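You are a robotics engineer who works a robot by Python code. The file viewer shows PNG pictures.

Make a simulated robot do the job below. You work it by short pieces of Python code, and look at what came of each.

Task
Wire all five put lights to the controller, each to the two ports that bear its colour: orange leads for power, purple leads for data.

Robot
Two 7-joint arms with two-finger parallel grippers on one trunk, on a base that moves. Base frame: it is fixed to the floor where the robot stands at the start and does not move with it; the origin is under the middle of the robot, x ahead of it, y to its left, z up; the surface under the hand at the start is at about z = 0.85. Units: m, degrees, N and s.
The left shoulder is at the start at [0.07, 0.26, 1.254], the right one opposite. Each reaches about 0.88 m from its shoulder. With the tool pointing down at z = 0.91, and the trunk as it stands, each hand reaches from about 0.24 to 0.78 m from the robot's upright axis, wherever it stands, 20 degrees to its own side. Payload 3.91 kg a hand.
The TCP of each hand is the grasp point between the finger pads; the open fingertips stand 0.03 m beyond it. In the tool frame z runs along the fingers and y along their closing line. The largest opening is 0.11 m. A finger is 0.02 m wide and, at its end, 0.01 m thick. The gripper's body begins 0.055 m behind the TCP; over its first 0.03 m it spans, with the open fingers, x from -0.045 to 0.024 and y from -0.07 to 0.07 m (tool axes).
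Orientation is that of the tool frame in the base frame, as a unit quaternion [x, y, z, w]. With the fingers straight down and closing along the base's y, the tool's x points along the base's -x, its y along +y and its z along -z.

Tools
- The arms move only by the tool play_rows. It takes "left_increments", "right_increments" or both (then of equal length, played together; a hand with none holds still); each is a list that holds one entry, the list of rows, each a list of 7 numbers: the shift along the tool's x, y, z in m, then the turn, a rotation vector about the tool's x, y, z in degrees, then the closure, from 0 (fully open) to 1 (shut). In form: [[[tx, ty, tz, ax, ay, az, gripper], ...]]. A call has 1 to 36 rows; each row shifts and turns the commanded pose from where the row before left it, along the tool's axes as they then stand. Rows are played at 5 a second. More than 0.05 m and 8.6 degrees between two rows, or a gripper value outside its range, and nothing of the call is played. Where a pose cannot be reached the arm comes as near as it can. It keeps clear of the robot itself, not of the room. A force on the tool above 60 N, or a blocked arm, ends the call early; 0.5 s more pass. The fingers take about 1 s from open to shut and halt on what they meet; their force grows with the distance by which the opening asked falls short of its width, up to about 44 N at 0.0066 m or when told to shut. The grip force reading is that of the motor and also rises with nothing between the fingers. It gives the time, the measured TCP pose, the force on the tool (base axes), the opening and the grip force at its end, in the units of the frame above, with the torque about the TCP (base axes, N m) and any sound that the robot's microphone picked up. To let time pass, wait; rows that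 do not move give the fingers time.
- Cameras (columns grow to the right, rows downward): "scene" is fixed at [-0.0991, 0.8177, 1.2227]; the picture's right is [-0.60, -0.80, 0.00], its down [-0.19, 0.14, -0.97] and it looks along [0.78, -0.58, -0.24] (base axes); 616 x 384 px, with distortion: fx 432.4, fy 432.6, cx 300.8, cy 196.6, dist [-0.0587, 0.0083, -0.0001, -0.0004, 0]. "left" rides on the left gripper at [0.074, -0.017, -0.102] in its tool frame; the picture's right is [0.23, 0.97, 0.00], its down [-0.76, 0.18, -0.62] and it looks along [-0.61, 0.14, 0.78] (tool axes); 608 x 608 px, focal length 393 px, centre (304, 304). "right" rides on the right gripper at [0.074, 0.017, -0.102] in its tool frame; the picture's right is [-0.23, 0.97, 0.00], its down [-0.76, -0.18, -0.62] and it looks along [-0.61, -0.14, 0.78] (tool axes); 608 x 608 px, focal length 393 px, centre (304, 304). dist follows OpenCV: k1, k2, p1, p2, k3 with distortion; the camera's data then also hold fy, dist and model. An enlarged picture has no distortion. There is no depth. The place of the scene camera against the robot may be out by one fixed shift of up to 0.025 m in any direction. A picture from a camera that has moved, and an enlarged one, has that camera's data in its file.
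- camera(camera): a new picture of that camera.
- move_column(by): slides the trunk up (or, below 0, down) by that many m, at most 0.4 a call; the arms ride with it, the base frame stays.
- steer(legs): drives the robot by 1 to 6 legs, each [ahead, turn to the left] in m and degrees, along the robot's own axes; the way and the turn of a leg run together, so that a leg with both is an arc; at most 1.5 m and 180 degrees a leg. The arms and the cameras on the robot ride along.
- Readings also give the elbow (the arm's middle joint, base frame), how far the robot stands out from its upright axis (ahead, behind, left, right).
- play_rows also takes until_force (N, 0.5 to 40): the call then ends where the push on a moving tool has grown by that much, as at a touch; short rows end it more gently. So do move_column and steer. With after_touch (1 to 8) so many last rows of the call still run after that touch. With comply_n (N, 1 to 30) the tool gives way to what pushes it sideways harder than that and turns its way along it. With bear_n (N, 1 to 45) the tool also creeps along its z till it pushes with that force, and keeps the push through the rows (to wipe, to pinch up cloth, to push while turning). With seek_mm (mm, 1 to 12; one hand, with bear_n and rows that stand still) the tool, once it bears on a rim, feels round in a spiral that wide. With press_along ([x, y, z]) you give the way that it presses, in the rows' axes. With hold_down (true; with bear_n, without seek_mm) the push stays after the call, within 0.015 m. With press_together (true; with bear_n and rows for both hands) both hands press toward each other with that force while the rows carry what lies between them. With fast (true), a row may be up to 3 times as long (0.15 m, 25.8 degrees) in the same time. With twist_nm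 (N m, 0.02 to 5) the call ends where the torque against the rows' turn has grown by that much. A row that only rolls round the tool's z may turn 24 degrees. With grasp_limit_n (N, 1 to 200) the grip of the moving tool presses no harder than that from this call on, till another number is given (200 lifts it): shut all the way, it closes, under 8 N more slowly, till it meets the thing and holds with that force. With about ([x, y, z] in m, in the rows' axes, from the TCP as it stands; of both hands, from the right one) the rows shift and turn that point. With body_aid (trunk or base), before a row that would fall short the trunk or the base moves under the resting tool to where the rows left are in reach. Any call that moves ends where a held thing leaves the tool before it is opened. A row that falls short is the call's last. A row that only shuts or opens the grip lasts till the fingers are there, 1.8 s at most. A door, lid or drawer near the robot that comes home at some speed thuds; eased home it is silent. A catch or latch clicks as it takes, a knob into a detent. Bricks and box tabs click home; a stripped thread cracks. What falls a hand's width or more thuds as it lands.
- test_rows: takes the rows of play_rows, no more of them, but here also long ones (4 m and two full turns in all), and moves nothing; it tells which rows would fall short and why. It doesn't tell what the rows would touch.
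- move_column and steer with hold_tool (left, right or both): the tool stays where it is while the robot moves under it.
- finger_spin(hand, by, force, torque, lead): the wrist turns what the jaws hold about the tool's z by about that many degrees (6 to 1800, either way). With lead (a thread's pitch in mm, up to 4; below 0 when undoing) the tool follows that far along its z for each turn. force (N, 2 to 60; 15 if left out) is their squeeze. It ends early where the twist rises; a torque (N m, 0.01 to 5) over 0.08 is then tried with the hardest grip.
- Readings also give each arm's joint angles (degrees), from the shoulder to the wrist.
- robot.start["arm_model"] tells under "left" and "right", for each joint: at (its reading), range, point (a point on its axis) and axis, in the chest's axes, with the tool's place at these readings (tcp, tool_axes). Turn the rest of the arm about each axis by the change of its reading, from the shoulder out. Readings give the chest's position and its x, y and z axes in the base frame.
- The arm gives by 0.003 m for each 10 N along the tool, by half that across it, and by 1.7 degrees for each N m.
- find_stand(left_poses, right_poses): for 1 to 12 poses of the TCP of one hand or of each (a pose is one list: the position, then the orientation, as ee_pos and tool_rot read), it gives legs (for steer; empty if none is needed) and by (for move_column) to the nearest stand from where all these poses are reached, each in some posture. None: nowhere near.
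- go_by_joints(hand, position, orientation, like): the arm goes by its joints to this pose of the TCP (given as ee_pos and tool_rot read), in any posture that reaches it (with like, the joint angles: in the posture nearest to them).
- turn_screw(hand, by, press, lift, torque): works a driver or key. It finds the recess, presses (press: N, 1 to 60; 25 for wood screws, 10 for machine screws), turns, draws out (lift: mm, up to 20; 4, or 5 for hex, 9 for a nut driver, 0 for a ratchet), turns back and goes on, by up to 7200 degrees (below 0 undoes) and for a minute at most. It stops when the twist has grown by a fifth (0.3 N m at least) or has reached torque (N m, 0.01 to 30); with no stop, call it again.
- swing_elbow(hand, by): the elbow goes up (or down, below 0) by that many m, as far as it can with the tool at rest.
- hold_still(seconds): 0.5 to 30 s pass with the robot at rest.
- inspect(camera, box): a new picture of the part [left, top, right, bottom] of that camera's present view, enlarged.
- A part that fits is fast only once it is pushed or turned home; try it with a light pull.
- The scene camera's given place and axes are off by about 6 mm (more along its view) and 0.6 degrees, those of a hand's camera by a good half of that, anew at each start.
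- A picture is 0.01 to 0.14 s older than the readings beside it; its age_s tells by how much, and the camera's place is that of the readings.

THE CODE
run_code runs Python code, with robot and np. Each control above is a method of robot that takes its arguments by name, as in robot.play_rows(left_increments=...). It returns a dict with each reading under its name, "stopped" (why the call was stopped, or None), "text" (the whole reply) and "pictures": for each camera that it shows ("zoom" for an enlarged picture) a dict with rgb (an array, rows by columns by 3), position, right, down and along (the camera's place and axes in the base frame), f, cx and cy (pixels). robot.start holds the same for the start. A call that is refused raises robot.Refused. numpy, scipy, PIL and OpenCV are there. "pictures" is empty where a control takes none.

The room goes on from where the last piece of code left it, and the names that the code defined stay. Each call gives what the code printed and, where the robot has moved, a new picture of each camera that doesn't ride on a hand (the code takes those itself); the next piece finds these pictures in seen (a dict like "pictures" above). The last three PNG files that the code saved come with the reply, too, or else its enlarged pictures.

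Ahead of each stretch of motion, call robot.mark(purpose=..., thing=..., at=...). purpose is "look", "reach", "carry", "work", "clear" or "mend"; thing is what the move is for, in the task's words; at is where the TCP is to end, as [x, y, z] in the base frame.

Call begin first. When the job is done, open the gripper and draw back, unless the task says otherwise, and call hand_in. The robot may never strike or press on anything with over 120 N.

Request:
begin()

```text
The code runs in /workdir/runs/start0.
clock: 0.0
left_ee_pos: [0.3242, 0.4387, 1.2626]
left_tool_rot: [0.001, 1.0, -0.001, 0.0]
left_force: [0.0, 0.4, 0.0]
left_torque: [0.0, -0.01, 0.0]
left_finger_gap: 0.1102
left_finger_force: 0.0
left_joint angles: [3.5, 135.5, 16.4, 125.7, -72.5, 46.7, 138.7]
left_elbow: [0.0819, 0.5175, 1.5303]
right_ee_pos: [0.4565, 0.0166, 1.2928]
right_tool_rot: [0.0, 1.0, 0.001, 0.0]
right_force: [-0.3, -0.7, -0.9]
right_torque: [-0.03, 0.02, 0.0]
right_finger_gap: 0.1101
right_finger_force: 0.1
right_joint angles: [137.4, -4.6, -102.1, 80.1, -83.6, 49.2, 172.3]
right_elbow: [0.3274, -0.199, 1.5273]
trunk travel left (down, up): [-0.764, 0.176]
robot x, y, heading: [0.0001, 0.0018, 0.0]
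stands out: [0.504, 0.284, 0.602, 0.323]
chest position: [0.0003, 0.0013, 1.2556]
chest axes: [[1.0, 0.0, -0.0001], [0.0, 1.0, -0.0002], [0.0001, 0.0002, 1.0]]
at 0 s; pictures: scene
```

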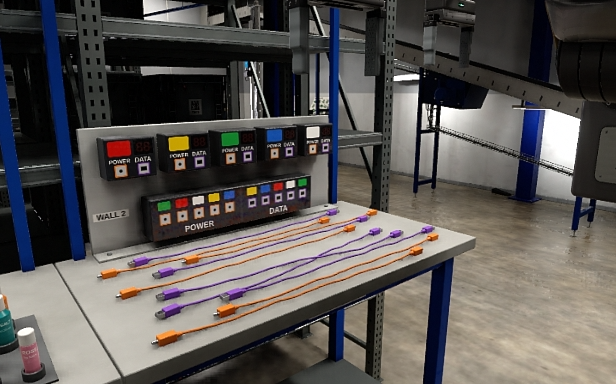

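```python
import numpy as np, cv2
from PIL import Image
print(robot.start.keys())
print(robot.start['arm_model'])
def save(p,name):
    Image.fromarray(p['rgb']).save(name)
r=robot.inspect(camera='scene',box=[80,100,350,270]); 
print(r['text'])
for k,v in r['pictures'].items(): print(k,{a:b for a,b in v.items() if a!='rgb'}, v['rgb'].shape)
save(r['pictures']['zoom'],'z1.png')
L=robot.camera(camera='left'); R=robot.camera(camera='right')
save(L['pictures']['left'],'l.png'); save(R['pictures']['right'],'r.png')
for k,v in L['pictures'].items(): print(k,{a:b for a,b in v.items() if a!='rgb'}, v['rgb'].shape)
for k,v in R['pictures'].items(): print(k,{a:b for a,b in v.items() if a!='rgb'}, v['rgb'].shape)
```

```text
dict_keys(['stopped', 'text', 'clock', 'left_ee_pos', 'left_tool_rot', 'left_force', 'left_torque', 'left_finger_gap', 'left_finger_force', 'left_joint angles', 'left_elbow', 'right_ee_pos', 'right_tool_rot', 'right_force', 'right_torque', 'right_finger_gap', 'right_finger_force', 'right_joint angles', 'right_elbow', 'trunk travel left (down, up)', 'robot x, y, heading', 'stands out', 'chest position', 'chest axes', 'pictures', 'arm_model'])
{'left': {'at': [3.49, 135.46, 16.42, 125.69, -72.54, 46.67, 138.65], 'range': [[-66.0, 170.0], [-23.0, 147.0], [-147.0, 147.0], [2.0, 144.0], [-84.0, 84.0], [-115.0, 115.0], [-172.0, 172.0]], 'point': [[0.0698, 0.1875, 0.0001], [0.0698, 0.2599, 0.0001], [0.0649, 0.3395, 0.0809], [0.0827, 0.519, 0.2774], [0.2828, 0.4001, 0.2519], [0.3251, 0.4373, 0.1987], [0.3251, 0.4374, 0.1437]], 'axis': [[0.0, -1.0, -0.0002], [0.9981, 0.0, 0.0611], [0.0435, -0.7013, -0.7116], [0.3233, 0.6838, -0.6541], [-0.5161, -0.452, -0.7276], [-0.6596, 0.7516, 0.001], [0.0005, -0.001, 1.0]], 'slides': [False, False, False, False, False, False, False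], 'tcp': [0.325, 0.4375, 0.0087], 'tool_axes': [[-1.0, 0.0013, 0.0005], [0.0013, 1.0, 0.001], [-0.0005, 0.001, -1.0]]}, 'right': {'at': [137.45, -4.61, -102.1, 80.12, -83.65, 49.22, 172.34], 'range': [[-66.0, 170.0], [-23.0, 147.0], [-147.0, 147.0], [2.0, 144.0], [-84.0, 84.0], [-115.0, 115.0], [-172.0, 172.0]], 'point': [[0.0698, -0.1881, 0.0], [0.0698, -0.2604, 0.0], [0.1464, -0.2513, 0.0834], [0.328, -0.1999, 0.2717], [0.3981, 0.0234, 0.2789], [0.4563, 0.0157, 0.2283], [0.4564, 0.0158, 0.1733]], 'axis': [[0.0, -1.0, -0.0002], [0.7367, 0.0001, -0.6762], [0.674, 0.0802, 0.7344], [-0.7317, 0.2088, 0.6488], [0.6466, -0.0882, 0.7577], [0.1332, 0.9911, 0.0017], [0.0009, 0.0016, -1.0]], 'slides': [False, False, False, False, False, False, False], 'tcp': [0.4565, 0.016, 0.0383], 'tool_axes': [[-1.0, -0.0002, -0.0009], [-0.0002, 1.0, 0.0016], [0.0009, 0.0016, -1.0]]}}
2.23 times; it has an f, cx and cy of its own
zoom {'position': array([-0.0991,  0.8177,  1.2227]), 'right': array([-0.5983, -0.8013,  0.    ]), 'down': array([-0.1899,  0.1418, -0.9715]), 'along': array([ 0.7785, -0.5812, -0.237 ]), 'f': 963.1, 'cx': 503.2, 'cy': 218.8, 'age_s': 0.076} (385, 616, 3)
left {'position': array([0.2513, 0.4221, 1.3641]), 'right': array([-2.261e-01,  9.740e-01, -6.000e-04]), 'down': array([0.7626, 0.1775, 0.6221]), 'along': array([ 0.606 ,  0.1402, -0.783 ]), 'f': 393.0, 'cx': 304.0, 'cy': 304.0, 'age_s': 0.021} (608, 608, 3)
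right {'position': array([0.3821, 0.0342, 1.3945]), 'right': array([2.268e-01, 9.740e-01, 2.000e-04]), 'down': array([ 0.7616, -0.1775,  0.6233]), 'along': array([ 0.6071, -0.1412, -0.782 ]), 'f': 393.0, 'cx': 304.0, 'cy': 304.0, 'age_s': 0.024} (608, 608, 3)
at 0 s; pictures: z1.png, l.png, r.png
```

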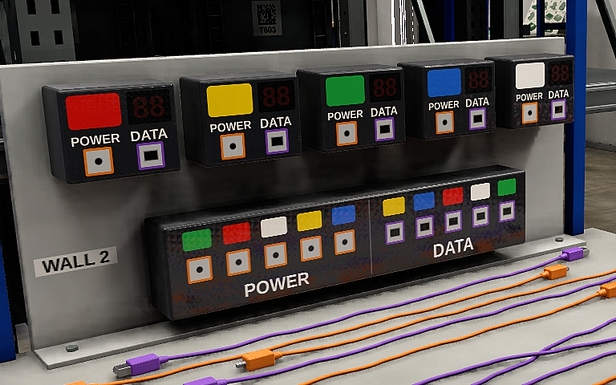

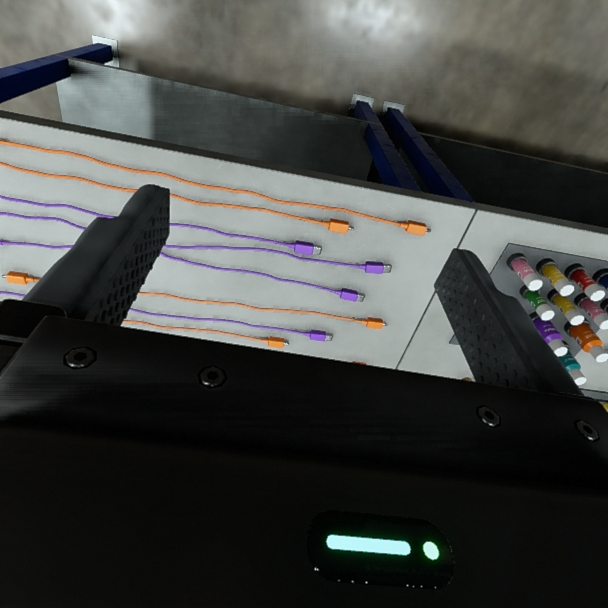

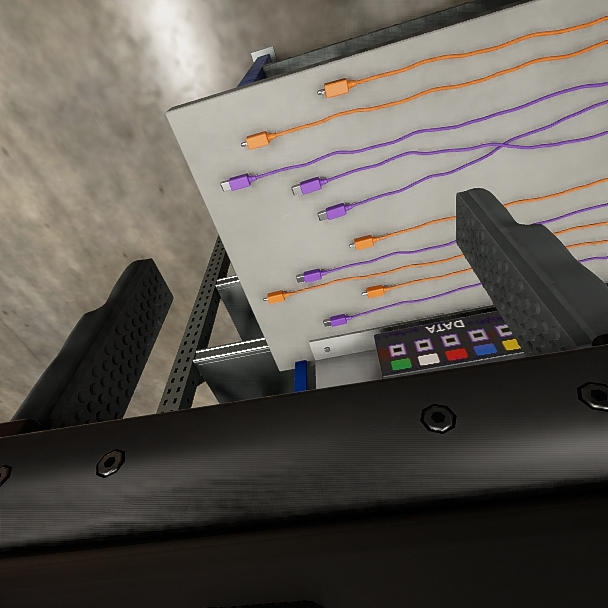

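```python
P={}
def zoom(cam,box,name,scale=1):
    r=robot.inspect(camera=cam,box=box)
    p=r['pictures']['zoom']; P[name]=p
    im=Image.fromarray(p['rgb'])
    if scale!=1: im=im.resize((int(im.width*scale),int(im.height*scale)),Image.LANCZOS)
    im.save(name+'.png')
    print(name,p['rgb'].shape,p['f'],p['cx'],p['cy'])
    return p
P['L0']=L['pictures']['left'];P['R0']=R['pictures']['right']
zoom('scene',[90,125,193,189],'s1',1.6)
zoom('scene',[140,180,243,244],'s2',1.6)
zoom('scene',[225,168,328,232],'s3',1.6)
```

```text
s1 (385, 616, 3) 2518.5 1245.9 425.9
s2 (385, 616, 3) 2553.8 957.7 100.6
s3 (385, 616, 3) 2581.5 453.4 171.9
at 0 s; pictures: s1.png, s2.png, s3.png
```

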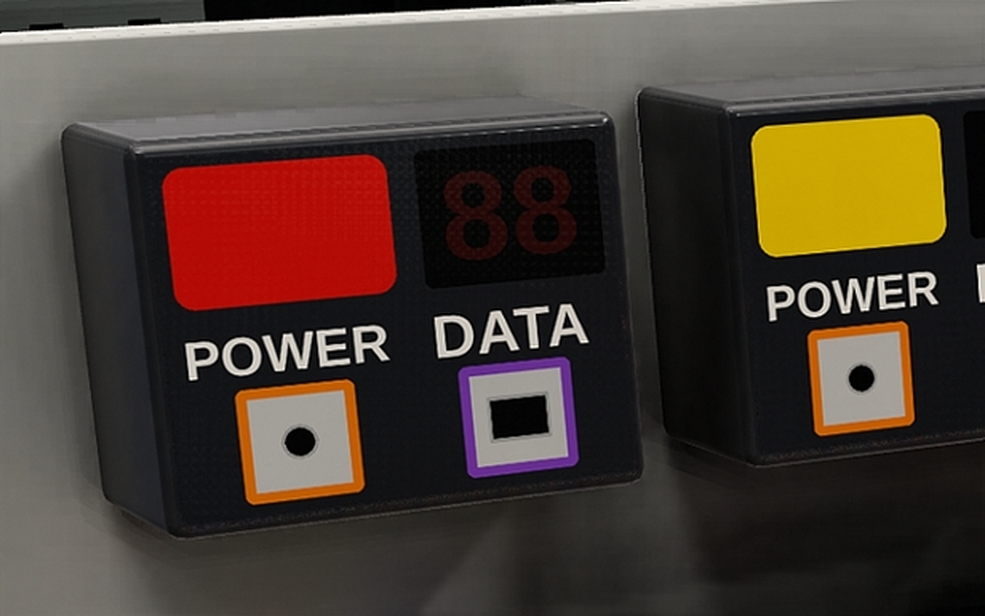

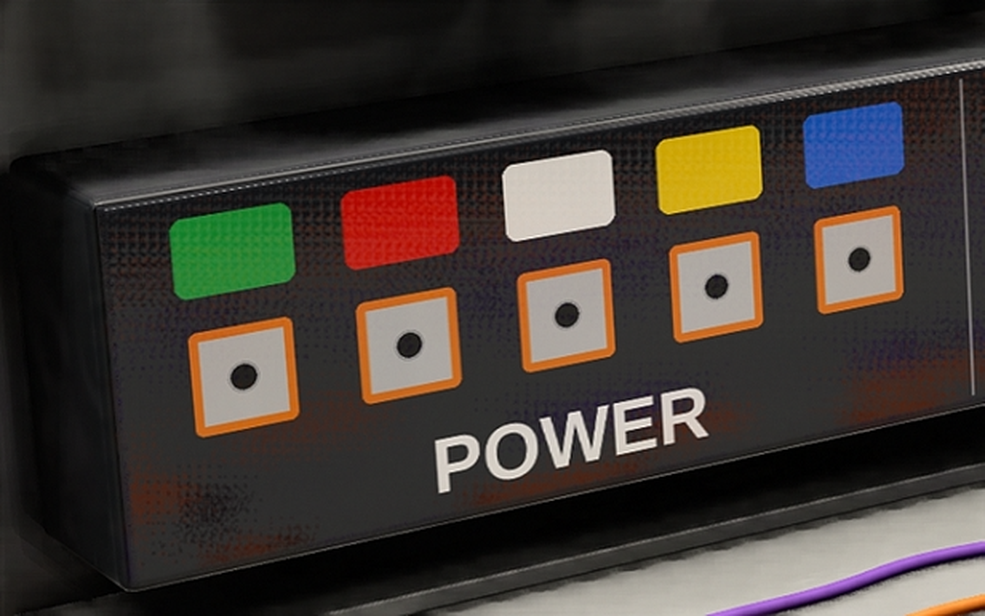

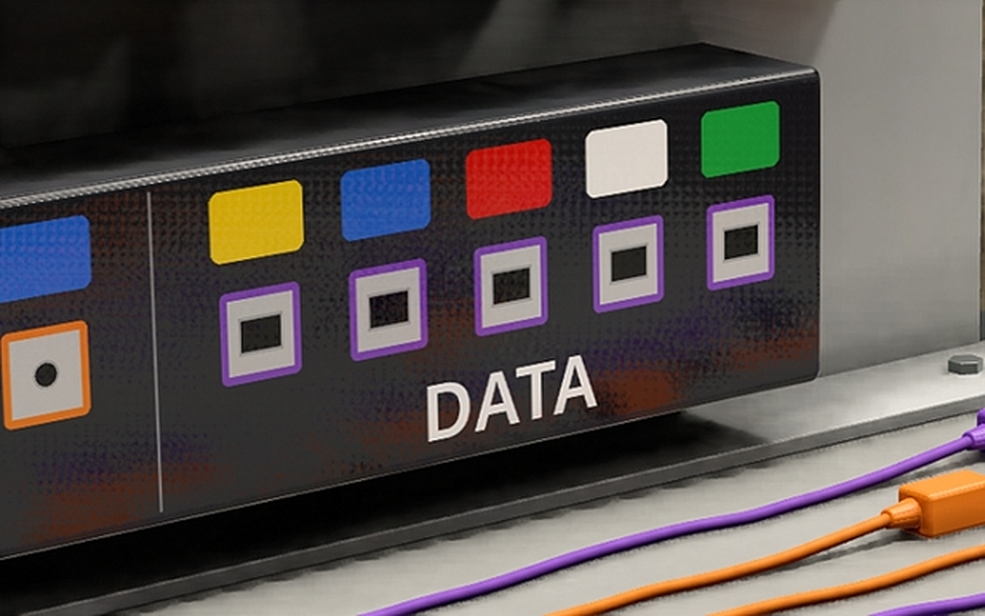

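```python
zoom('scene',[90,245,260,351],'s4',1.6)
zoom('right',[210,120,370,280],'r1',1.6)
zoom('right',[360,280,530,400],'r2',1.6)
```

```text
s4 (385, 616, 3) 1524.4 759.2 -170.7
r1 (608, 608, 3) 1493.2 357.2 699.2
r2 (608, 608, 3) 1405.4 -200.3 175.2
at 0 s; pictures: s4.png, r1.png, r2.png
```

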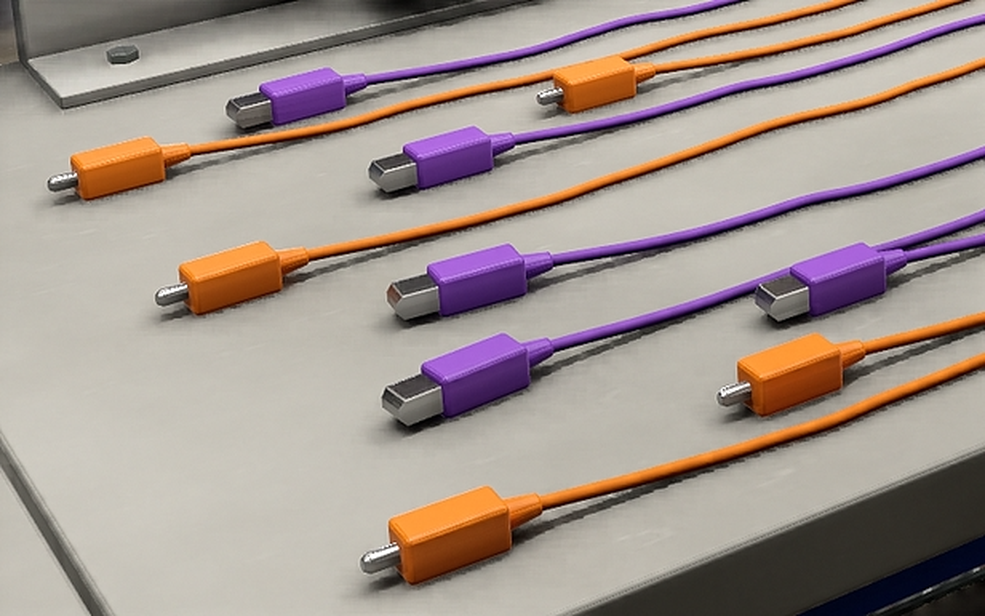

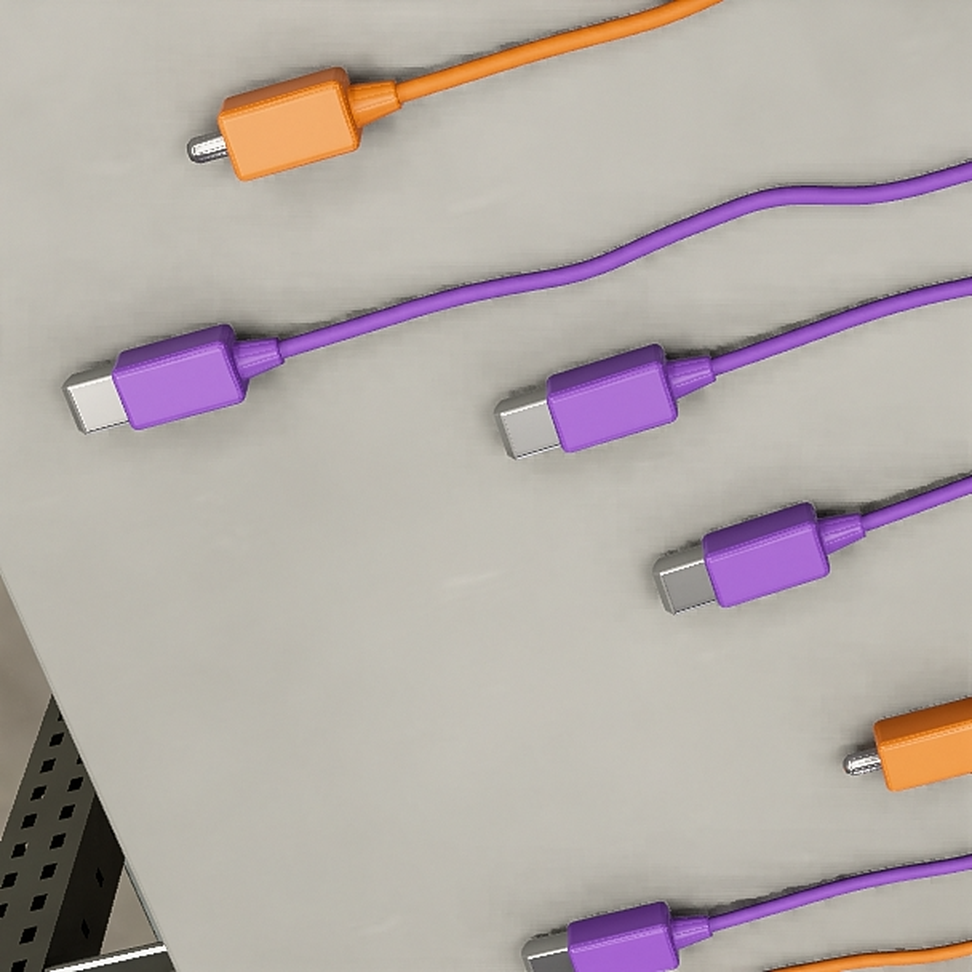

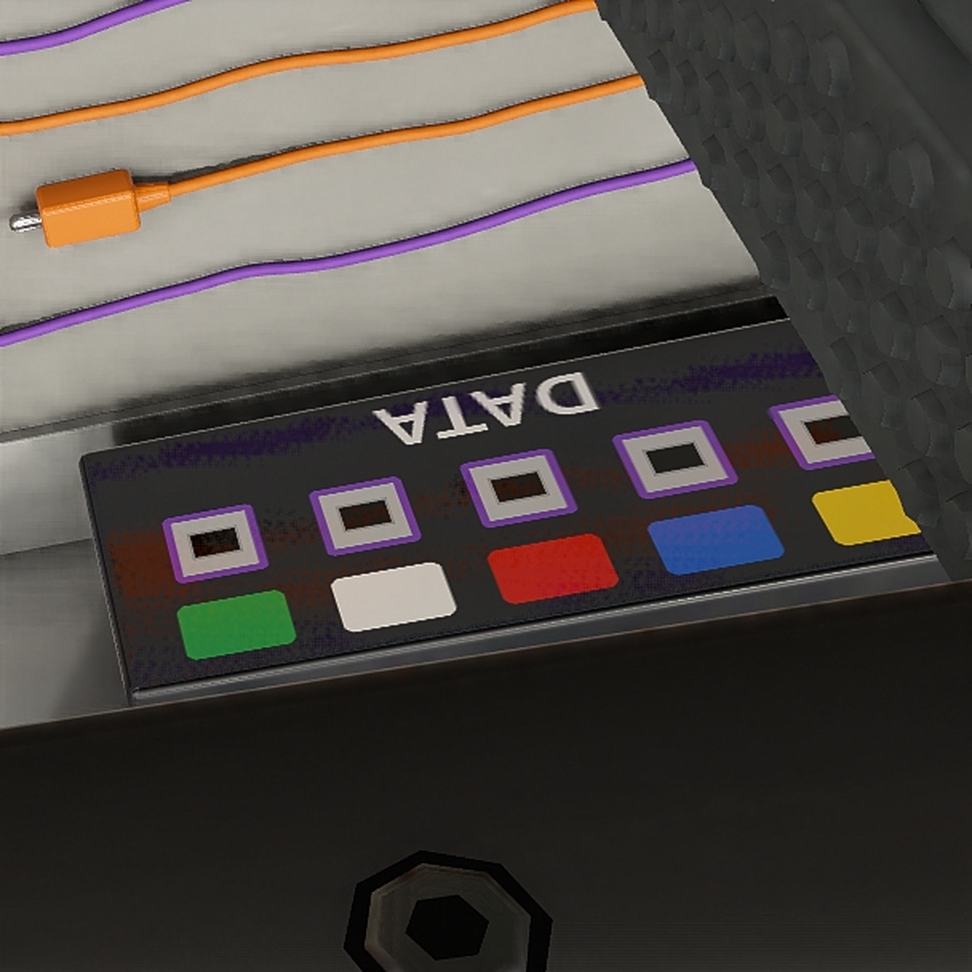

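```python
from scipy.spatial.transform import Rotation as Rot
from scipy.optimize import least_squares
from scipy import ndimage as ndi
np.set_printoptions(precision=4,suppress=True,linewidth=160)
def ray(p,u,v):
    d=np.array(p['along'])+(u-p['cx'])/p['f']*np.array(p['right'])+(v-p['cy'])/p['f']*np.array(p['down'])
    return np.array(p['position']),d/np.linalg.norm(d)
def proj(p,X):
    d=np.array(X)-np.array(p['position']); z=d@p['along']
    return np.stack([p['cx']+p['f']*(d@p['right'])/z,p['cy']+p['f']*(d@p['down'])/z],-1)
def hit(p,u,v,axis,val):
    o,d=ray(p,u,v); return o+d*(val-o[axis])/d[axis]
def tri(rays):
    A=np.zeros((3,3));b=np.zeros(3)
    for o,d in rays:
        M=np.eye(3)-np.outer(d,d);A+=M;b+=M@o
    X=np.linalg.solve(A,b)
    return X,[np.linalg.norm(np.cross(X-o,d)) for o,d in rays]
def zq(cam,box):
    return robot.inspect(camera=cam,box=[int(b) for b in box])['pictures']['zoom']
def hsv(p): return cv2.cvtColor(p['rgb'],cv2.COLOR_RGB2HSV)
def masks(p):
    h=hsv(p).astype(int)
    o=(h[...,0]>=7)&(h[...,0]<=20)&(h[...,1]>110)&(h[...,2]>90)
    pu=(h[...,0]>=128)&(h[...,0]<=150)&(h[...,1]>80)&(h[...,2]>60)
    return o,pu
S0=robot.camera(camera='scene')['pictures']['scene']; print({a:b for a,b in S0.items() if a!='rgb'})
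# data ports: scene s3 & right r2 (coords in 1.6x images)
s3=[(261,333),(389,309),(511,286),(628,263),(741,242)]
r2=[(835,429),(674,459),(519,487),(365,515),(215,542)]
for a,b in zip(s3,r2):
    print(tri([ray(P['s3'],a[0]/1.6,a[1]/1.6),ray(P['r2'],b[0]/1.6,b[1]/1.6)]))
for nm,pts in [('R0',[(336,88),(258,140),(238,182),(311,186),(335,212),(363,243),(312,275),(275,297),(375,292),(338,320),(168,111),(327,349)]),('L0',[(415,228),(339,226),(305,248),(375,268),(350,295),(375,323),(318,335),(277,342),(17,278),(474,207)])]:
    for u,v in pts: print(nm,u,v,hit(P[nm],u,v,2,0.858))
```

```text
{'position': array([-0.0991,  0.8177,  1.2227]), 'right': array([-0.5983, -0.8013,  0.    ]), 'down': array([-0.1899,  0.1418, -0.9715]), 'along': array([ 0.7785, -0.5812, -0.237 ]), 'f': 432.4, 'cx': 300.8, 'cy': 196.6, 'fy': 432.6, 'dist': array([-0.0587,  0.0083, -0.0001, -0.0004,  0.    ]), 'model': 'radial', 'age_s': 0.076}
(array([0.8691, 0.2537, 0.9322]), [np.float64(0.003092595130529234), np.float64(0.0030925951305290707)])
(array([0.8709, 0.2105, 0.9322]), [np.float64(0.003165367616692818), np.float64(0.003165367616692711)])
(array([0.8719, 0.1678, 0.9324]), [np.float64(0.0032200810550680817), np.float64(0.003220081055068079)])
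(array([0.8733, 0.1247, 0.9327]), [np.float64(0.0034864286503912497), np.float64(0.0034864286503912016)])
(array([0.8744, 0.0818, 0.9329]), [np.float64(0.003521595960192676), np.float64(0.0035215959601930555)])
R0 336 88 [0.4808 0.0512 0.858 ]
R0 258 140 [ 0.5174 -0.059   0.858 ]
R0 238 182 [ 0.565  -0.1031  0.858 ]
R0 311 186 [ 0.5938 -0.0049  0.858 ]
R0 335 212 [0.6404 0.021  0.858 ]
R0 363 243 [0.7014 0.0541 0.858 ]
R0 312 275 [ 0.7421 -0.036   0.858 ]
R0 275 297 [ 0.7723 -0.1078  0.858 ]
R0 375 292 [0.8006 0.0611 0.858 ]
R0 338 320 [ 0.8485 -0.0113  0.858 ]
R0 168 111 [ 0.4583 -0.1586  0.858 ]
R0 327 349 [ 0.9163 -0.0447  0.858 ]
L0 415 228 [0.4724 0.6355 0.858 ]
L0 339 226 [0.4939 0.5291 0.858 ]
L0 305 248 [0.5397 0.4903 0.858 ]
L0 375 268 [0.5497 0.6028 0.858 ]
L0 350 295 [0.6081 0.5809 0.858 ]
L0 375 323 [0.6559 0.6404 0.858 ]
L0 318 335 [0.7051 0.5524 0.858 ]
L0 277 342 [0.7381 0.4854 0.858 ]
L0 17 278 [0.6941 0.064  0.858 ]
L0 474 207 [0.4242 0.7018 0.858 ]
at 0 s; pictures: none, as the robot has not moved
```

```python
zoom('right',[290,160,350,220],'r3',1.5)
zoom('right',[305,58,365,118],'r4',1.5)
zoom('scene',[305,195,445,282],'s5',1.6)
```

```text
r3 (608, 608, 3) 3981.9 141.9 1459.2
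r4 (608, 608, 3) 3981.9 -10.1 2492.8
s5 (385, 616, 3) 1884.6 -18.5 8.2
at 0 s; pictures: r3.png, r4.png, s5.png
```

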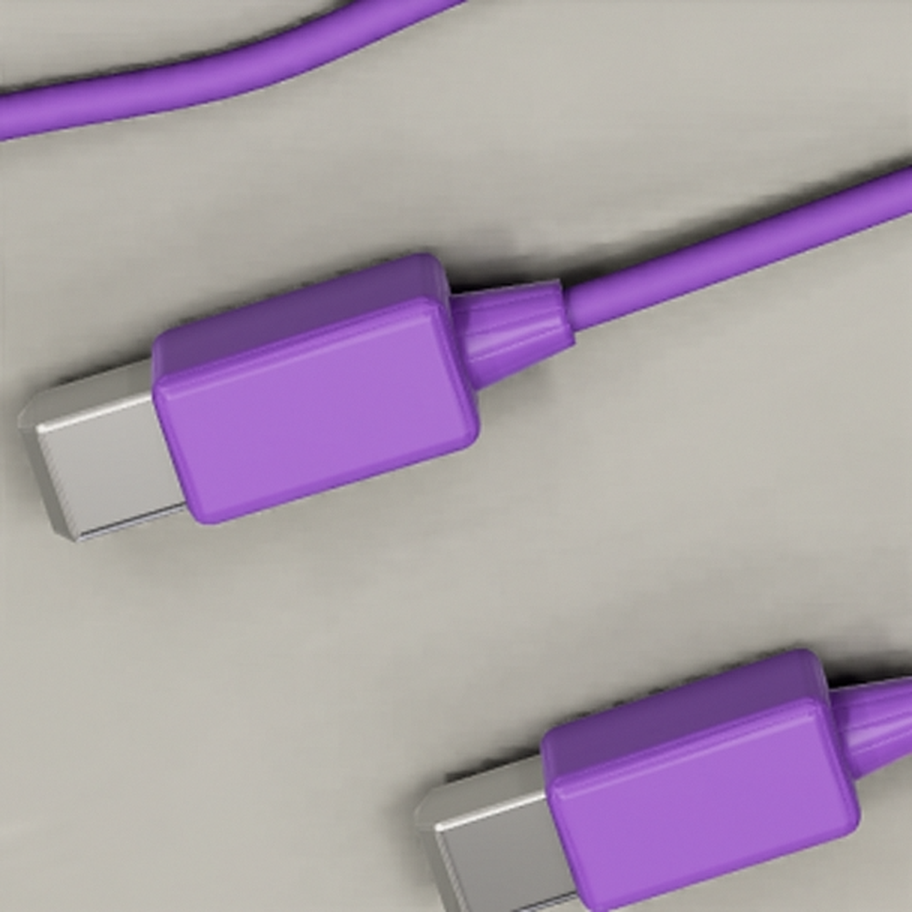

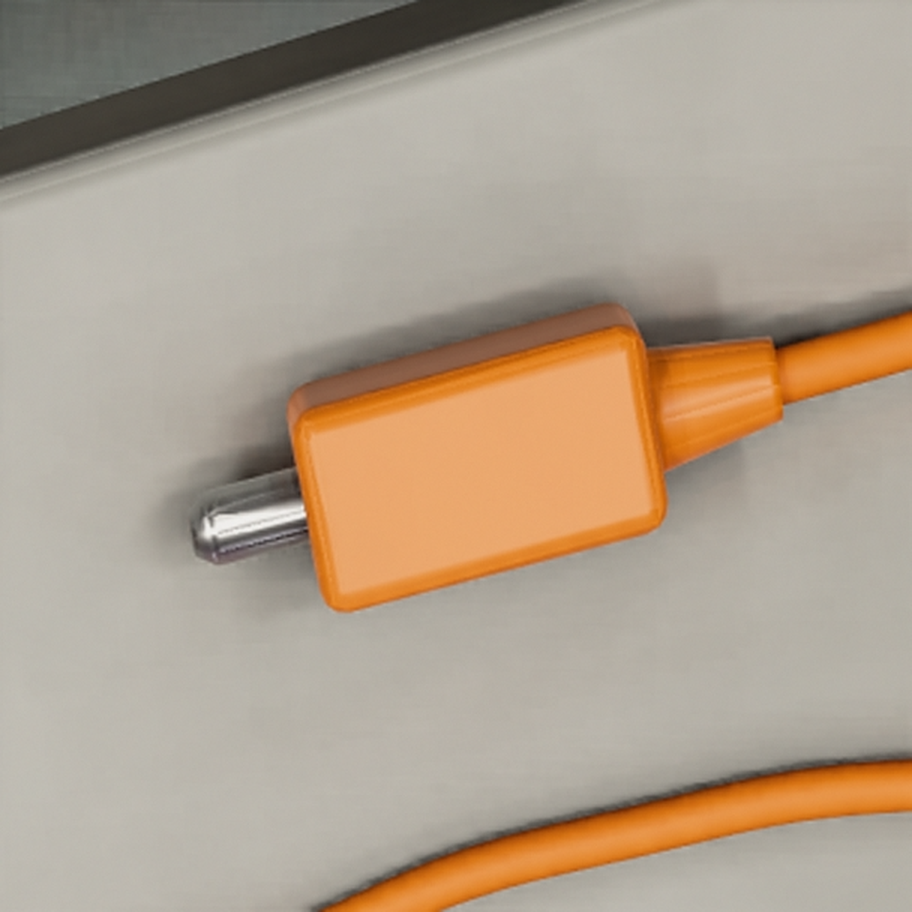

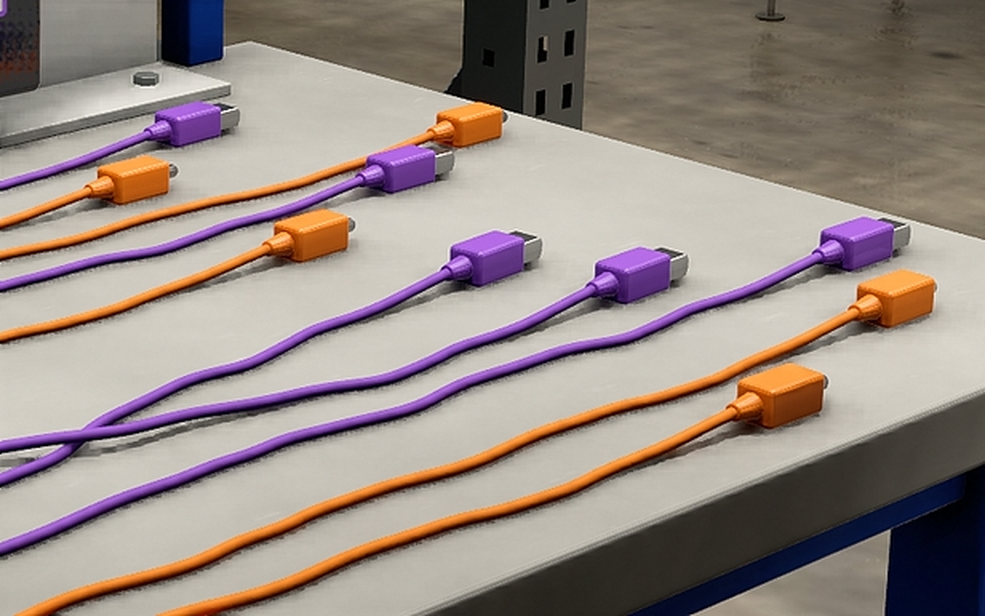

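```python
zoom('right',[400,20,608,228],'r5',1.5)
zoom('left',[240,190,440,390],'l1',1.5)
zoom('scene',[190,205,400,336],'s6',1.6)
```

```text
r5 (608, 608, 3) 1148.6 -280.6 830.2
l1 (608, 608, 3) 1194.6 194.6 346.6
s6 (385, 616, 3) 1256.1 324.9 -24.2
at 0 s; pictures: r5.png, l1.png, s6.png
```

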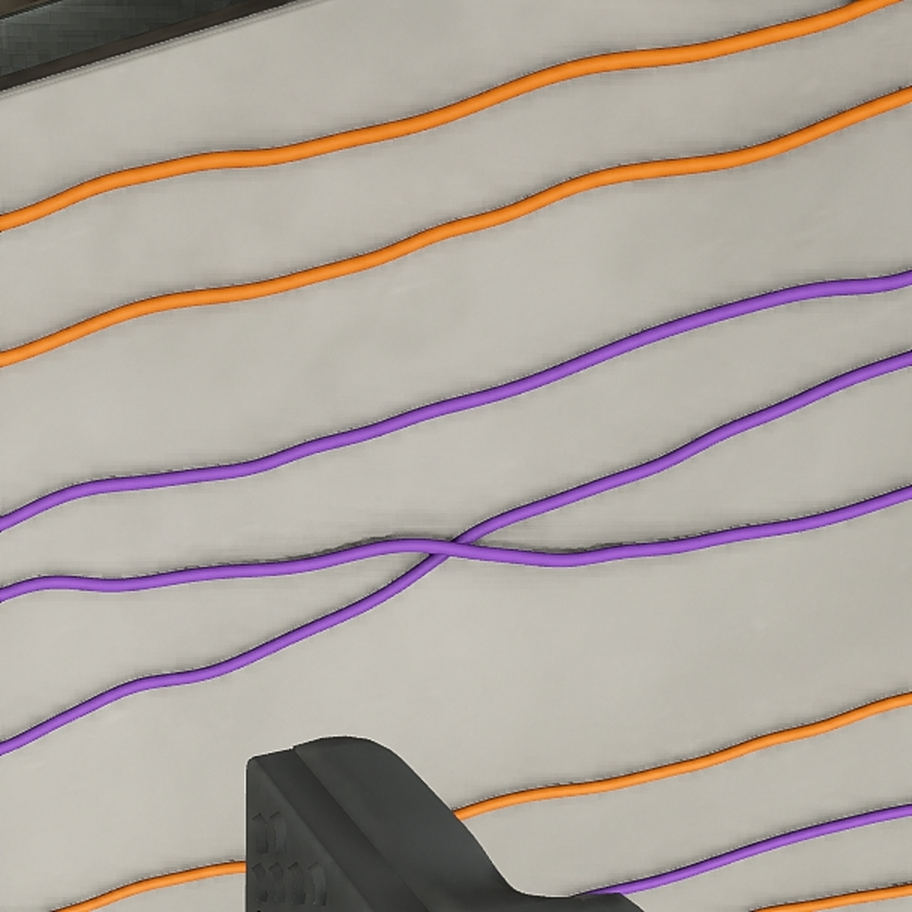

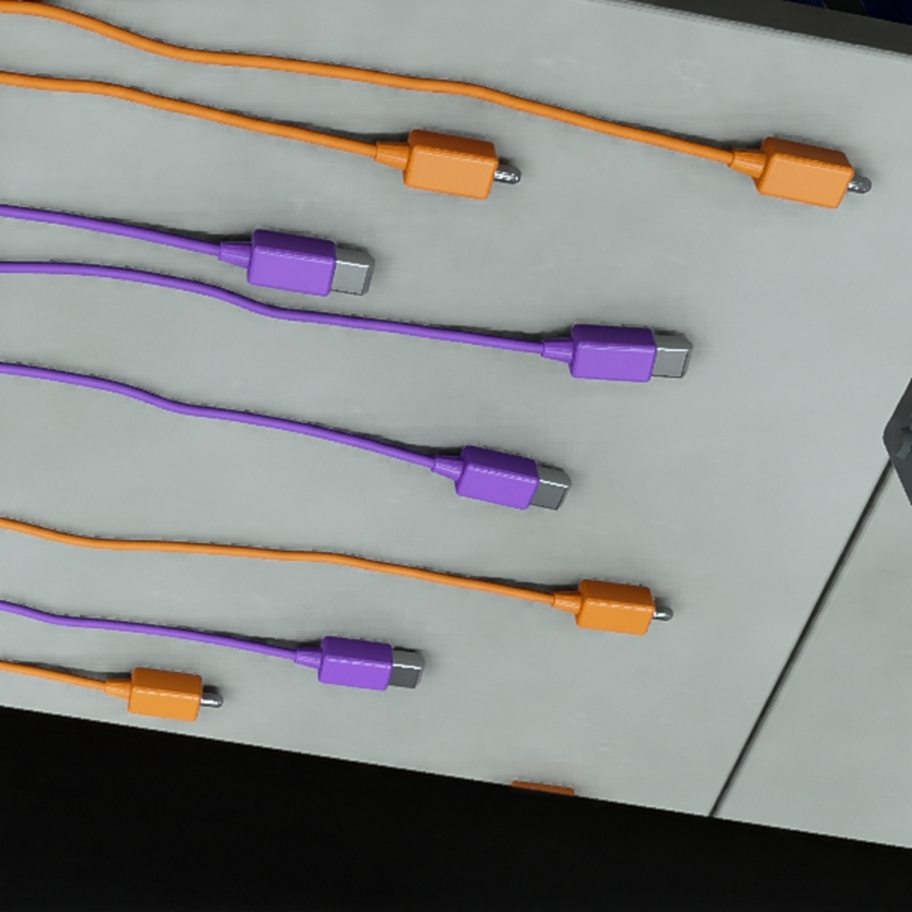

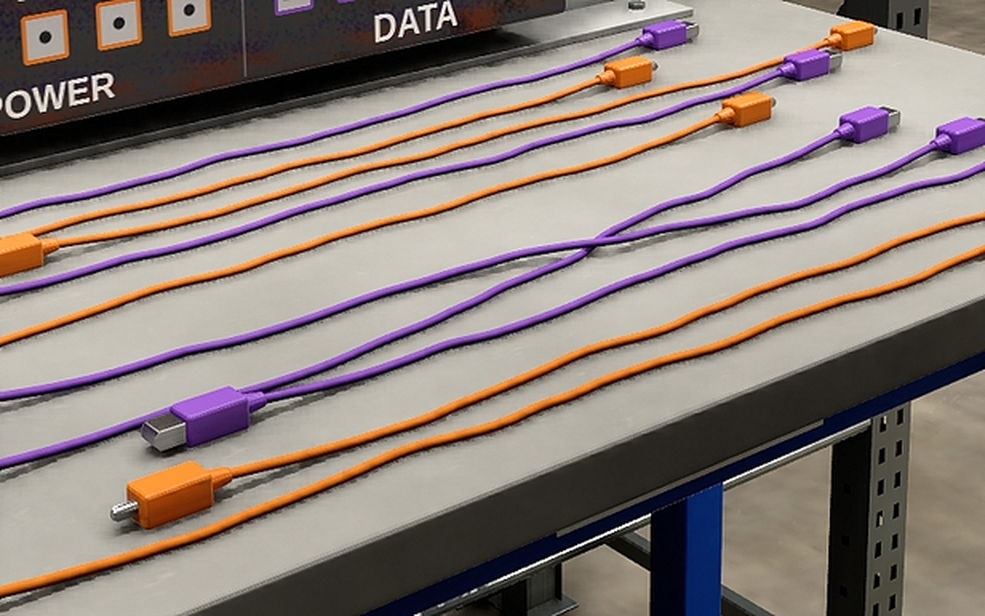

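```python
def undist_scene():
    p=dict(S0); p.pop('rgb'); return p
from scipy.spatial import ConvexHull
def sph(n=26):
    pts=[]
    for a in (-1,0,1):
        for b in (-1,0,1):
            for c in (-1,0,1):
                if a or b or c: v=np.array([a,b,c],float); pts.append(v/np.linalg.norm(v))
    return np.array(pts)
SPH=sph()
# plug frame: x toward tip, z up, origin body centre
def body_pts(L,W,H,r=0.002):
    c=np.array([[a*(L/2-r),b*(W/2-r),d*(H/2-r)] for a in(-1,1) for b in(-1,1) for d in(-1,1)])
    out=[]
    for k in c:
        s=SPH[(SPH*np.sign(k)>=0).all(1)]
        out.append(k+r*s)
    return np.vstack(out)
def cone_pts(L,Lc=0.012,r1=0.0055,r2=0.0035):
    a=np.linspace(0,2*np.pi,16,endpoint=False)
    return np.vstack([np.c_[np.full(16,-L/2),r1*np.cos(a),r1*np.sin(a)],np.c_[np.full(16,-L/2-Lc),r2*np.cos(a),r2*np.sin(a)]])
for nm,pts in [('r4',[(297,410),(637,322),(668,527),(330,614),(770,338),(782,418),(647,348),(665,472),(192,530),(303,500)]),('r3',[(152,375),(441,294),(481,441),(200,527),(40,428),(77,538),(186,503),(560,280),(576,343)])]:
    X=np.array([hit(P[nm],u/1.5,v/1.5,2,0.868) for u,v in pts]);print(nm);print(X*1000)
# junction (cone end) correspondences
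cor={'1R':[('s5',1.6,(731,412)),('r4',1.5,(777,378))],
'2R':[('s5',1.6,(856,313)),('r1',1.6,(399,95))],
'3R':[('s5',1.6,(818,257)),('r1',1.6,(281,350))],
'4R':[('s5',1.6,(592,290)),('r1',1.6,(713,368))],
'5R':[('s5',1.6,(447,272)),('r1',1.6,(863,524))],
'7R':[('s5',1.6,(362,179)),('r1',1.6,(710,926))],
'9R':[('s5',1.6,(88,191)),('r2',1.6,(169,192))],
'1L':[('s4',1.6,(541,502)),('l1',1.5,(732,158))],
'2L':[('s4',1.6,(863,349)),('l1',1.5,(377,151))],
'3L':[('s4',1.6,(906,256)),('l1',1.5,(220,250))],
'5L':[('s4',1.6,(551,348)),('l1',1.5,(543,349))],
'4L':[('s4',1.6,(552,261)),('l1',1.5,(435,463))],
'6L':[('s4',1.6,(307,255)),('l1',1.5,(554,599))],
'7L':[('s4',1.6,(512,140)),('l1',1.5,(297,656))],
'8L':[('s4',1.6,(653,69)),('l1',1.5,(107,686))]}
for k,v in cor.items():
    print(k,tri([ray(P[n],a[0]/s,a[1]/s) for n,s,a in v]))
```

```text
r4
[[472.7452  38.2274 868.    ]
 [472.7963  65.0426 868.    ]
 [487.4067  65.1445 868.    ]
 [487.4412  37.9811 868.    ]
 [476.2134  74.9117 868.    ]
 [481.8811  75.0167 868.    ]
 [474.7256  65.514  868.    ]
 [483.5269  65.5233 868.    ]
 [479.0947  28.5199 868.    ]
 [479.007   37.4638 868.    ]]
r3
[[584.5681 -18.5001 868.    ]
 [583.1702   8.5738 868.    ]
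 [597.4312   9.3422 868.    ]
 [599.6148 -17.551  868.    ]
 [587.0926 -29.6174 868.    ]
 [598.0725 -28.8598 868.    ]
 [597.0718 -18.2784 868.    ]
 [584.3384  19.248  868.    ]
 [590.3706  19.5452 868.    ]]
1R (array([0.4813, 0.0766, 0.8686]), [np.float64(0.0028340667648595903), np.float64(0.0028340667648595417)])
2R (array([ 0.5165, -0.0323,  0.8695]), [np.float64(0.0024079118332860586), np.float64(0.0024079118332858665)])
3R (array([ 0.5634, -0.0725,  0.8695]), [np.float64(0.0029912883327305423), np.float64(0.002991288332730615)])
4R (array([0.59  , 0.0209, 0.8681]), [np.float64(0.00300813922869874), np.float64(0.0030081392286988445)])
5R (array([0.6352, 0.0483, 0.8679]), [np.float64(0.003217599151249299), np.float64(0.003217599151249311)])
7R (array([ 0.739 , -0.0088,  0.8677]), [np.float64(0.003196165487961786), np.float64(0.0031961654879617695)])
9R (array([0.7964, 0.0871, 0.8658]), [np.float64(0.0032840451528056047), np.float64(0.0032840451528056954)])
1L (array([0.4699, 0.6122, 0.8686]), [np.float64(0.003173294042045837), np.float64(0.0031732940420459233)])
2L (array([0.4905, 0.5051, 0.8707]), [np.float64(0.0023896340283273455), np.float64(0.002389634028327325)])
3L (array([0.5339, 0.4656, 0.8723]), [np.float64(0.002438195550151717), np.float64(0.002438195550151632)])
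5L (array([0.5491, 0.5776, 0.8685]), [np.float64(0.003191095167530604), np.float64(0.0031910951675305655)])
4L (array([0.6017, 0.5557, 0.8695]), [np.float64(0.0034752160148429005), np.float64(0.0034752160148427695)])
6L (array([0.6534, 0.6166, 0.8684]), [np.float64(0.004419763797078814), np.float64(0.004419763797078974)])
7L (array([0.7008, 0.5303, 0.8699]), [np.float64(0.003983293115710562), np.float64(0.0039832931157106205)])
8L (array([0.7306, 0.4629, 0.8717]), [np.float64(0.0038484763858533328), np.float64(0.0038484763858533137)])
at 0 s; pictures: none, as the robot has not moved
```

```python
zoom('left',[0,190,110,300],'l2',1.5)
zoom('right',[335,215,395,275],'r6',1.5)
zoom('scene',[235,108,345,177],'s7',1.6)
```

```text
l2 (608, 608, 3) 2171.9 1680.3 630.1
r6 (608, 608, 3) 3981.9 -314.1 901.9
s7 (385, 616, 3) 2401.1 368.1 493.5
at 0 s; pictures: l2.png, r6.png, s7.png
```

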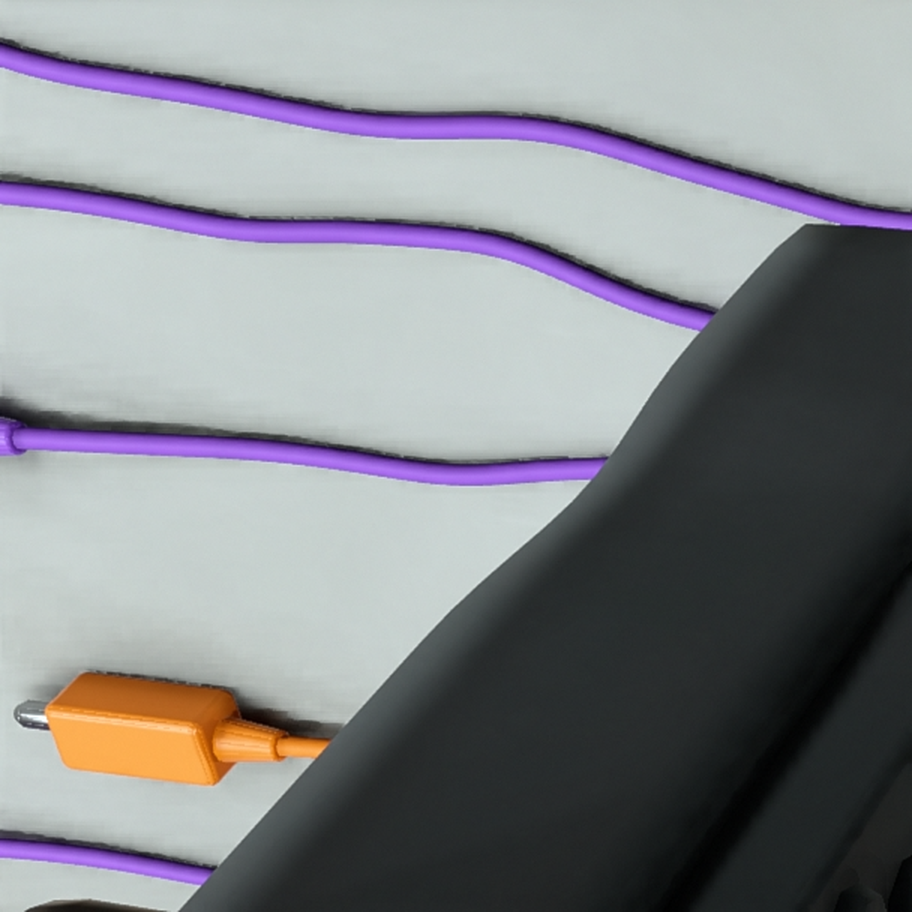

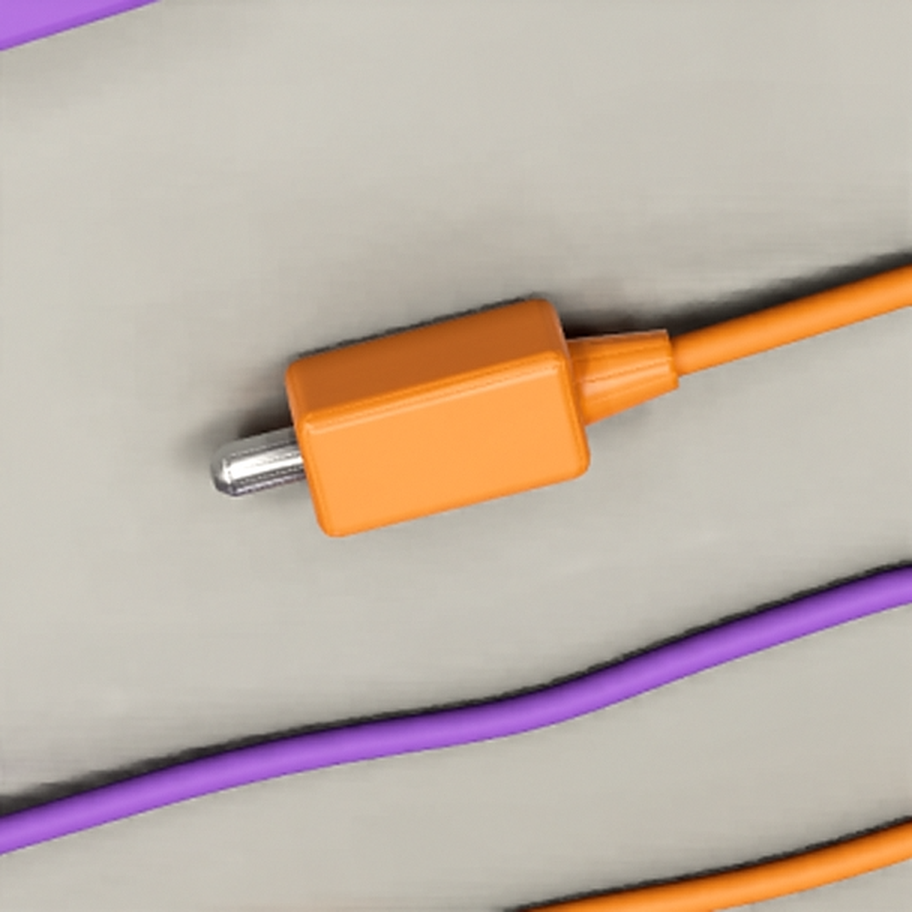

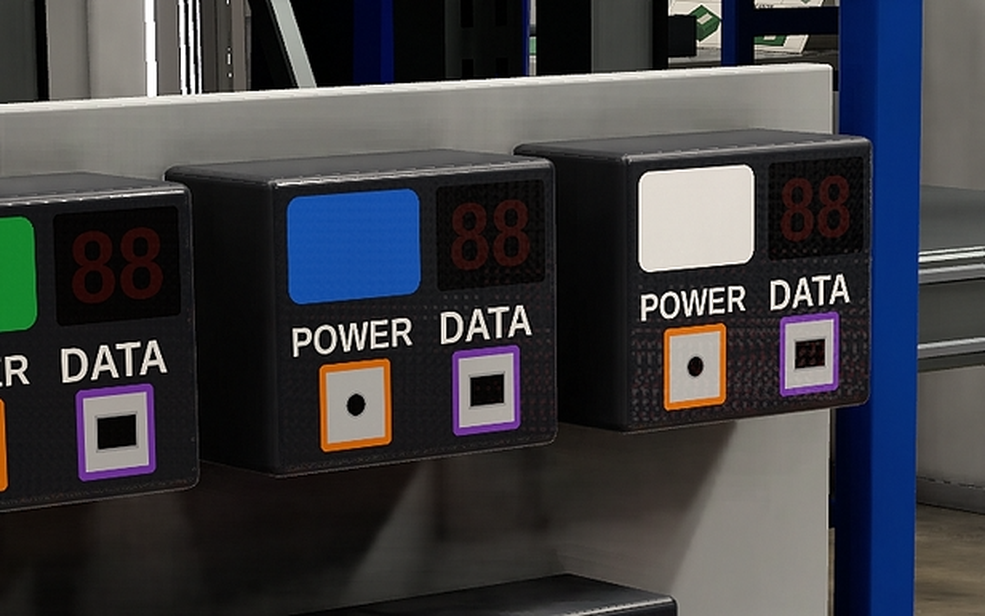

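```python
print(tri([ray(P['l2'],278/1.5,746/1.5),ray(P['r6'],675/1.5,358/1.5)]))
print(tri([ray(P['l2'],20/1.5,438/1.5),ray(P['r1'],863/1.6,524/1.6)]))
cor['6R']=[('l2',1.5,(278,746)),('r6',1.5,(675,358)),('s5',1.6,(267,248))]
cor['5R'].append(('l2',1.5,(20,438)))
cor['9L']=[('s4',1.6,(189,151))];cor['10L']=[('s4',1.6,(366,79))];cor['10R']=[('s5',1.6,(147,134))];cor['8R']=[('s5',1.6,(430,135))]
orange={'1','2','6','8','9'}
def adj(p,c):
    q=dict(p);Rm=Rot.from_rotvec(c[3:]).as_matrix()
    q['position']=np.array(p['position'])+c[:3]
    for k in('right','down','along'): q[k]=Rm@np.array(p[k])
    return q
names=list(cor)
pw=[(244,376),(409,345),(567,315),(716,286),(859,259)]
lobs=[('s1',(300,441)),('s1',(519,417)),('s1',(861,378)),None,None,('s7',(116,432)),('s7',(355,404)),('s7',(487,390)),('s7',(695,366)),('s7',(809,353))]
def model(x):
    x0,y0,yaw,zc,sp,gap,zl,dl,sl,ol,yl=x[19:30]
    n=np.array([np.cos(yaw),np.sin(yaw),0]);t=np.array([-np.sin(yaw),np.cos(yaw),0]);O=np.array([x0,y0,0]);Z=np.array([0,0,1.])
    Pw=[O+t*(gap/2+(4-i)*sp)+Z*zc for i in range(5)]; Da=[O-t*(gap/2+i*sp)+Z*zc for i in range(5)]
    Li=[O+n*dl+t*(yl+(2-i)*sl+s*ol/2)+Z*zl for i in range(5) for s in(1,-1)]
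    return Pw,Da,Li
def res(x):
    C={'s':x[0:6],'l':x[6:12],'r':x[12:18]};z0=x[18];r=[]
    def ob(n,s,a,X,w=1):
        p=adj(P[n],C[n[0]]);r.extend((proj(p,X)-np.array(a)/s)/p['f']/0.0006*w)
    for i,k in enumerate(names):
        X=np.r_[x[30+2*i:32+2*i],z0-(0 if k[:-1] in orange else 0.001)]
        for n,s,a in cor[k]: ob(n,s,a,X)
    Pw,Da,Li=model(x)
    for i in range(5):
        ob('s2',1.6,pw[i],Pw[i],2);ob('s3',1.6,s3[i],Da[i],2);ob('r2',1.6,r2[i],Da[i],2)
    for o,X in zip(lobs,Li):
        if o: ob(o[0],1.6,o[1],X,2)
    r.extend(x[0:3]/0.012);r.extend(x[3:6]/0.006)
    for b in(6,12): r.extend(x[b:b+3]/0.002);r.extend(x[b+3:b+6]/0.004)
    r.append(x[26]/0.02);r.append(x[29]/0.002)
    return np.array(r)
x=np.r_[np.zeros(18),0.86,0.87,0.28,0.03,0.93,0.043,0.06,1.06,0,0.12,0.043,0,np.concatenate([hit(P[cor[k][0][0]],*(np.array(cor[k][0][2])/cor[k][0][1]),2,0.868)[:2] for k in names])]
sol=least_squares(res,x,x_scale=0.01);x=sol.x
print('rms',np.sqrt(np.mean(sol.fun**2)));cov=np.linalg.inv(sol.jac.T@sol.jac);sd=np.sqrt(np.diag(cov))
print(x[:18].reshape(3,6));print('z0',x[18],sd[18]);print(x[19:30]);print(sd[19:30])
Pw,Da,Li=model(x);print(np.array(Pw),np.array(Da),np.array(Li))
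J={k:np.r_[x[30+2*i:32+2*i],x[18]] for i,k in enumerate(names)}
for k in sorted(J,key=lambda s:(int(s[:-1]),s[-1])): print(k,J[k])
BA0=x.copy()
```

```text
(array([0.7049, 0.0803, 0.8458]), [np.float64(0.0015463020697653082), np.float64(0.0015463020697654886)])
(array([0.6427, 0.0468, 0.8443]), [np.float64(0.0007072854939072429), np.float64(0.0007072854939073293)])
rms 0.5338913737418719
[[-0.0079  0.0095 -0.0117  0.0048 -0.0024 -0.0031]
 [-0.0022 -0.0014  0.0039  0.0037 -0.0036 -0.002 ]
 [ 0.0024  0.0012 -0.0036 -0.0012  0.0032 -0.001 ]]
z0 0.8503884603639007 0.004915102316594556
[0.8742 0.2898 0.0322 0.9183 0.0436 0.0693 1.0451 0.0001 0.137  0.0507 0.    ]
[0.0054 0.0023 0.0033 0.0044 0.0004 0.0007 0.0035 0.0034 0.0013 0.0005 0.002 ]
[[0.8674 0.4986 0.9183]
 [0.8688 0.4551 0.9183]
 [0.8702 0.4115 0.9183]
 [0.8716 0.3679 0.9183]
 [0.8731 0.3244 0.9183]] [[0.8753 0.2551 0.9183]
 [0.8767 0.2116 0.9183]
 [0.8781 0.168  0.9183]
 [0.8795 0.1245 0.9183]
 [0.8809 0.0809 0.9183]] [[ 0.8646  0.589   1.0451]
 [ 0.8663  0.5382  1.0451]
 [ 0.869   0.452   1.0451]
 [ 0.8707  0.4013  1.0451]
 [ 0.8735  0.3151  1.0451]
 [ 0.8751  0.2644  1.0451]
 [ 0.8779  0.1782  1.0451]
 [ 0.8795  0.1275  1.0451]
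 [ 0.8823  0.0413  1.0451]
 [ 0.8839 -0.0094  1.0451]]
1L [0.4779 0.6186 0.8504]
1R [0.4824 0.0766 0.8504]
2L [0.5006 0.5074 0.8504]
2R [ 0.5188 -0.0352  0.8504]
3L [0.5477 0.4657 0.8504]
3R [ 0.567  -0.0769  0.8504]
4L [0.6167 0.5594 0.8504]
4R [0.5936 0.0192 0.8504]
5L [0.561  0.5823 0.8504]
5R [0.6398 0.0471 0.8504]
6L [0.669  0.6221 0.8504]
6R [0.7017 0.0802 0.8504]
7L [0.7208 0.5323 0.8504]
7R [ 0.7455 -0.0115  0.8504]
8L [0.7527 0.4618 0.8504]
8R [ 0.7727 -0.0788  0.8504]
9L [0.782  0.6304 0.8504]
9R [0.8018 0.0865 0.8504]
10L [0.8149 0.5551 0.8504]
10R [0.8514 0.0138 0.8504]
at 0 s; pictures: none, as the robot has not moved
```

```python
zoom('scene',[270,0,490,137],'s8',1.6)
zoom('scene',[400,0,616,240],'s9',1.6)
zoom('scene',[0,100,260,384],'s10',1.6)
print(proj(P['s8'],[0.3242,0.4387,1.2626])*1.6,proj(P['s8'],[0.4565,0.0166,1.2928])*1.6)
```

```text
s8 (385, 616, 3) 1176.4 86.7 547.3
s9 (385, 616, 3) 666.1 106.5 315.9
s10 (385, 616, 3) 566.0 432.8 130.1
[314.392  273.4492] [799.5834 262.4307]
at 0 s; pictures: s8.png, s9.png, s10.png
```

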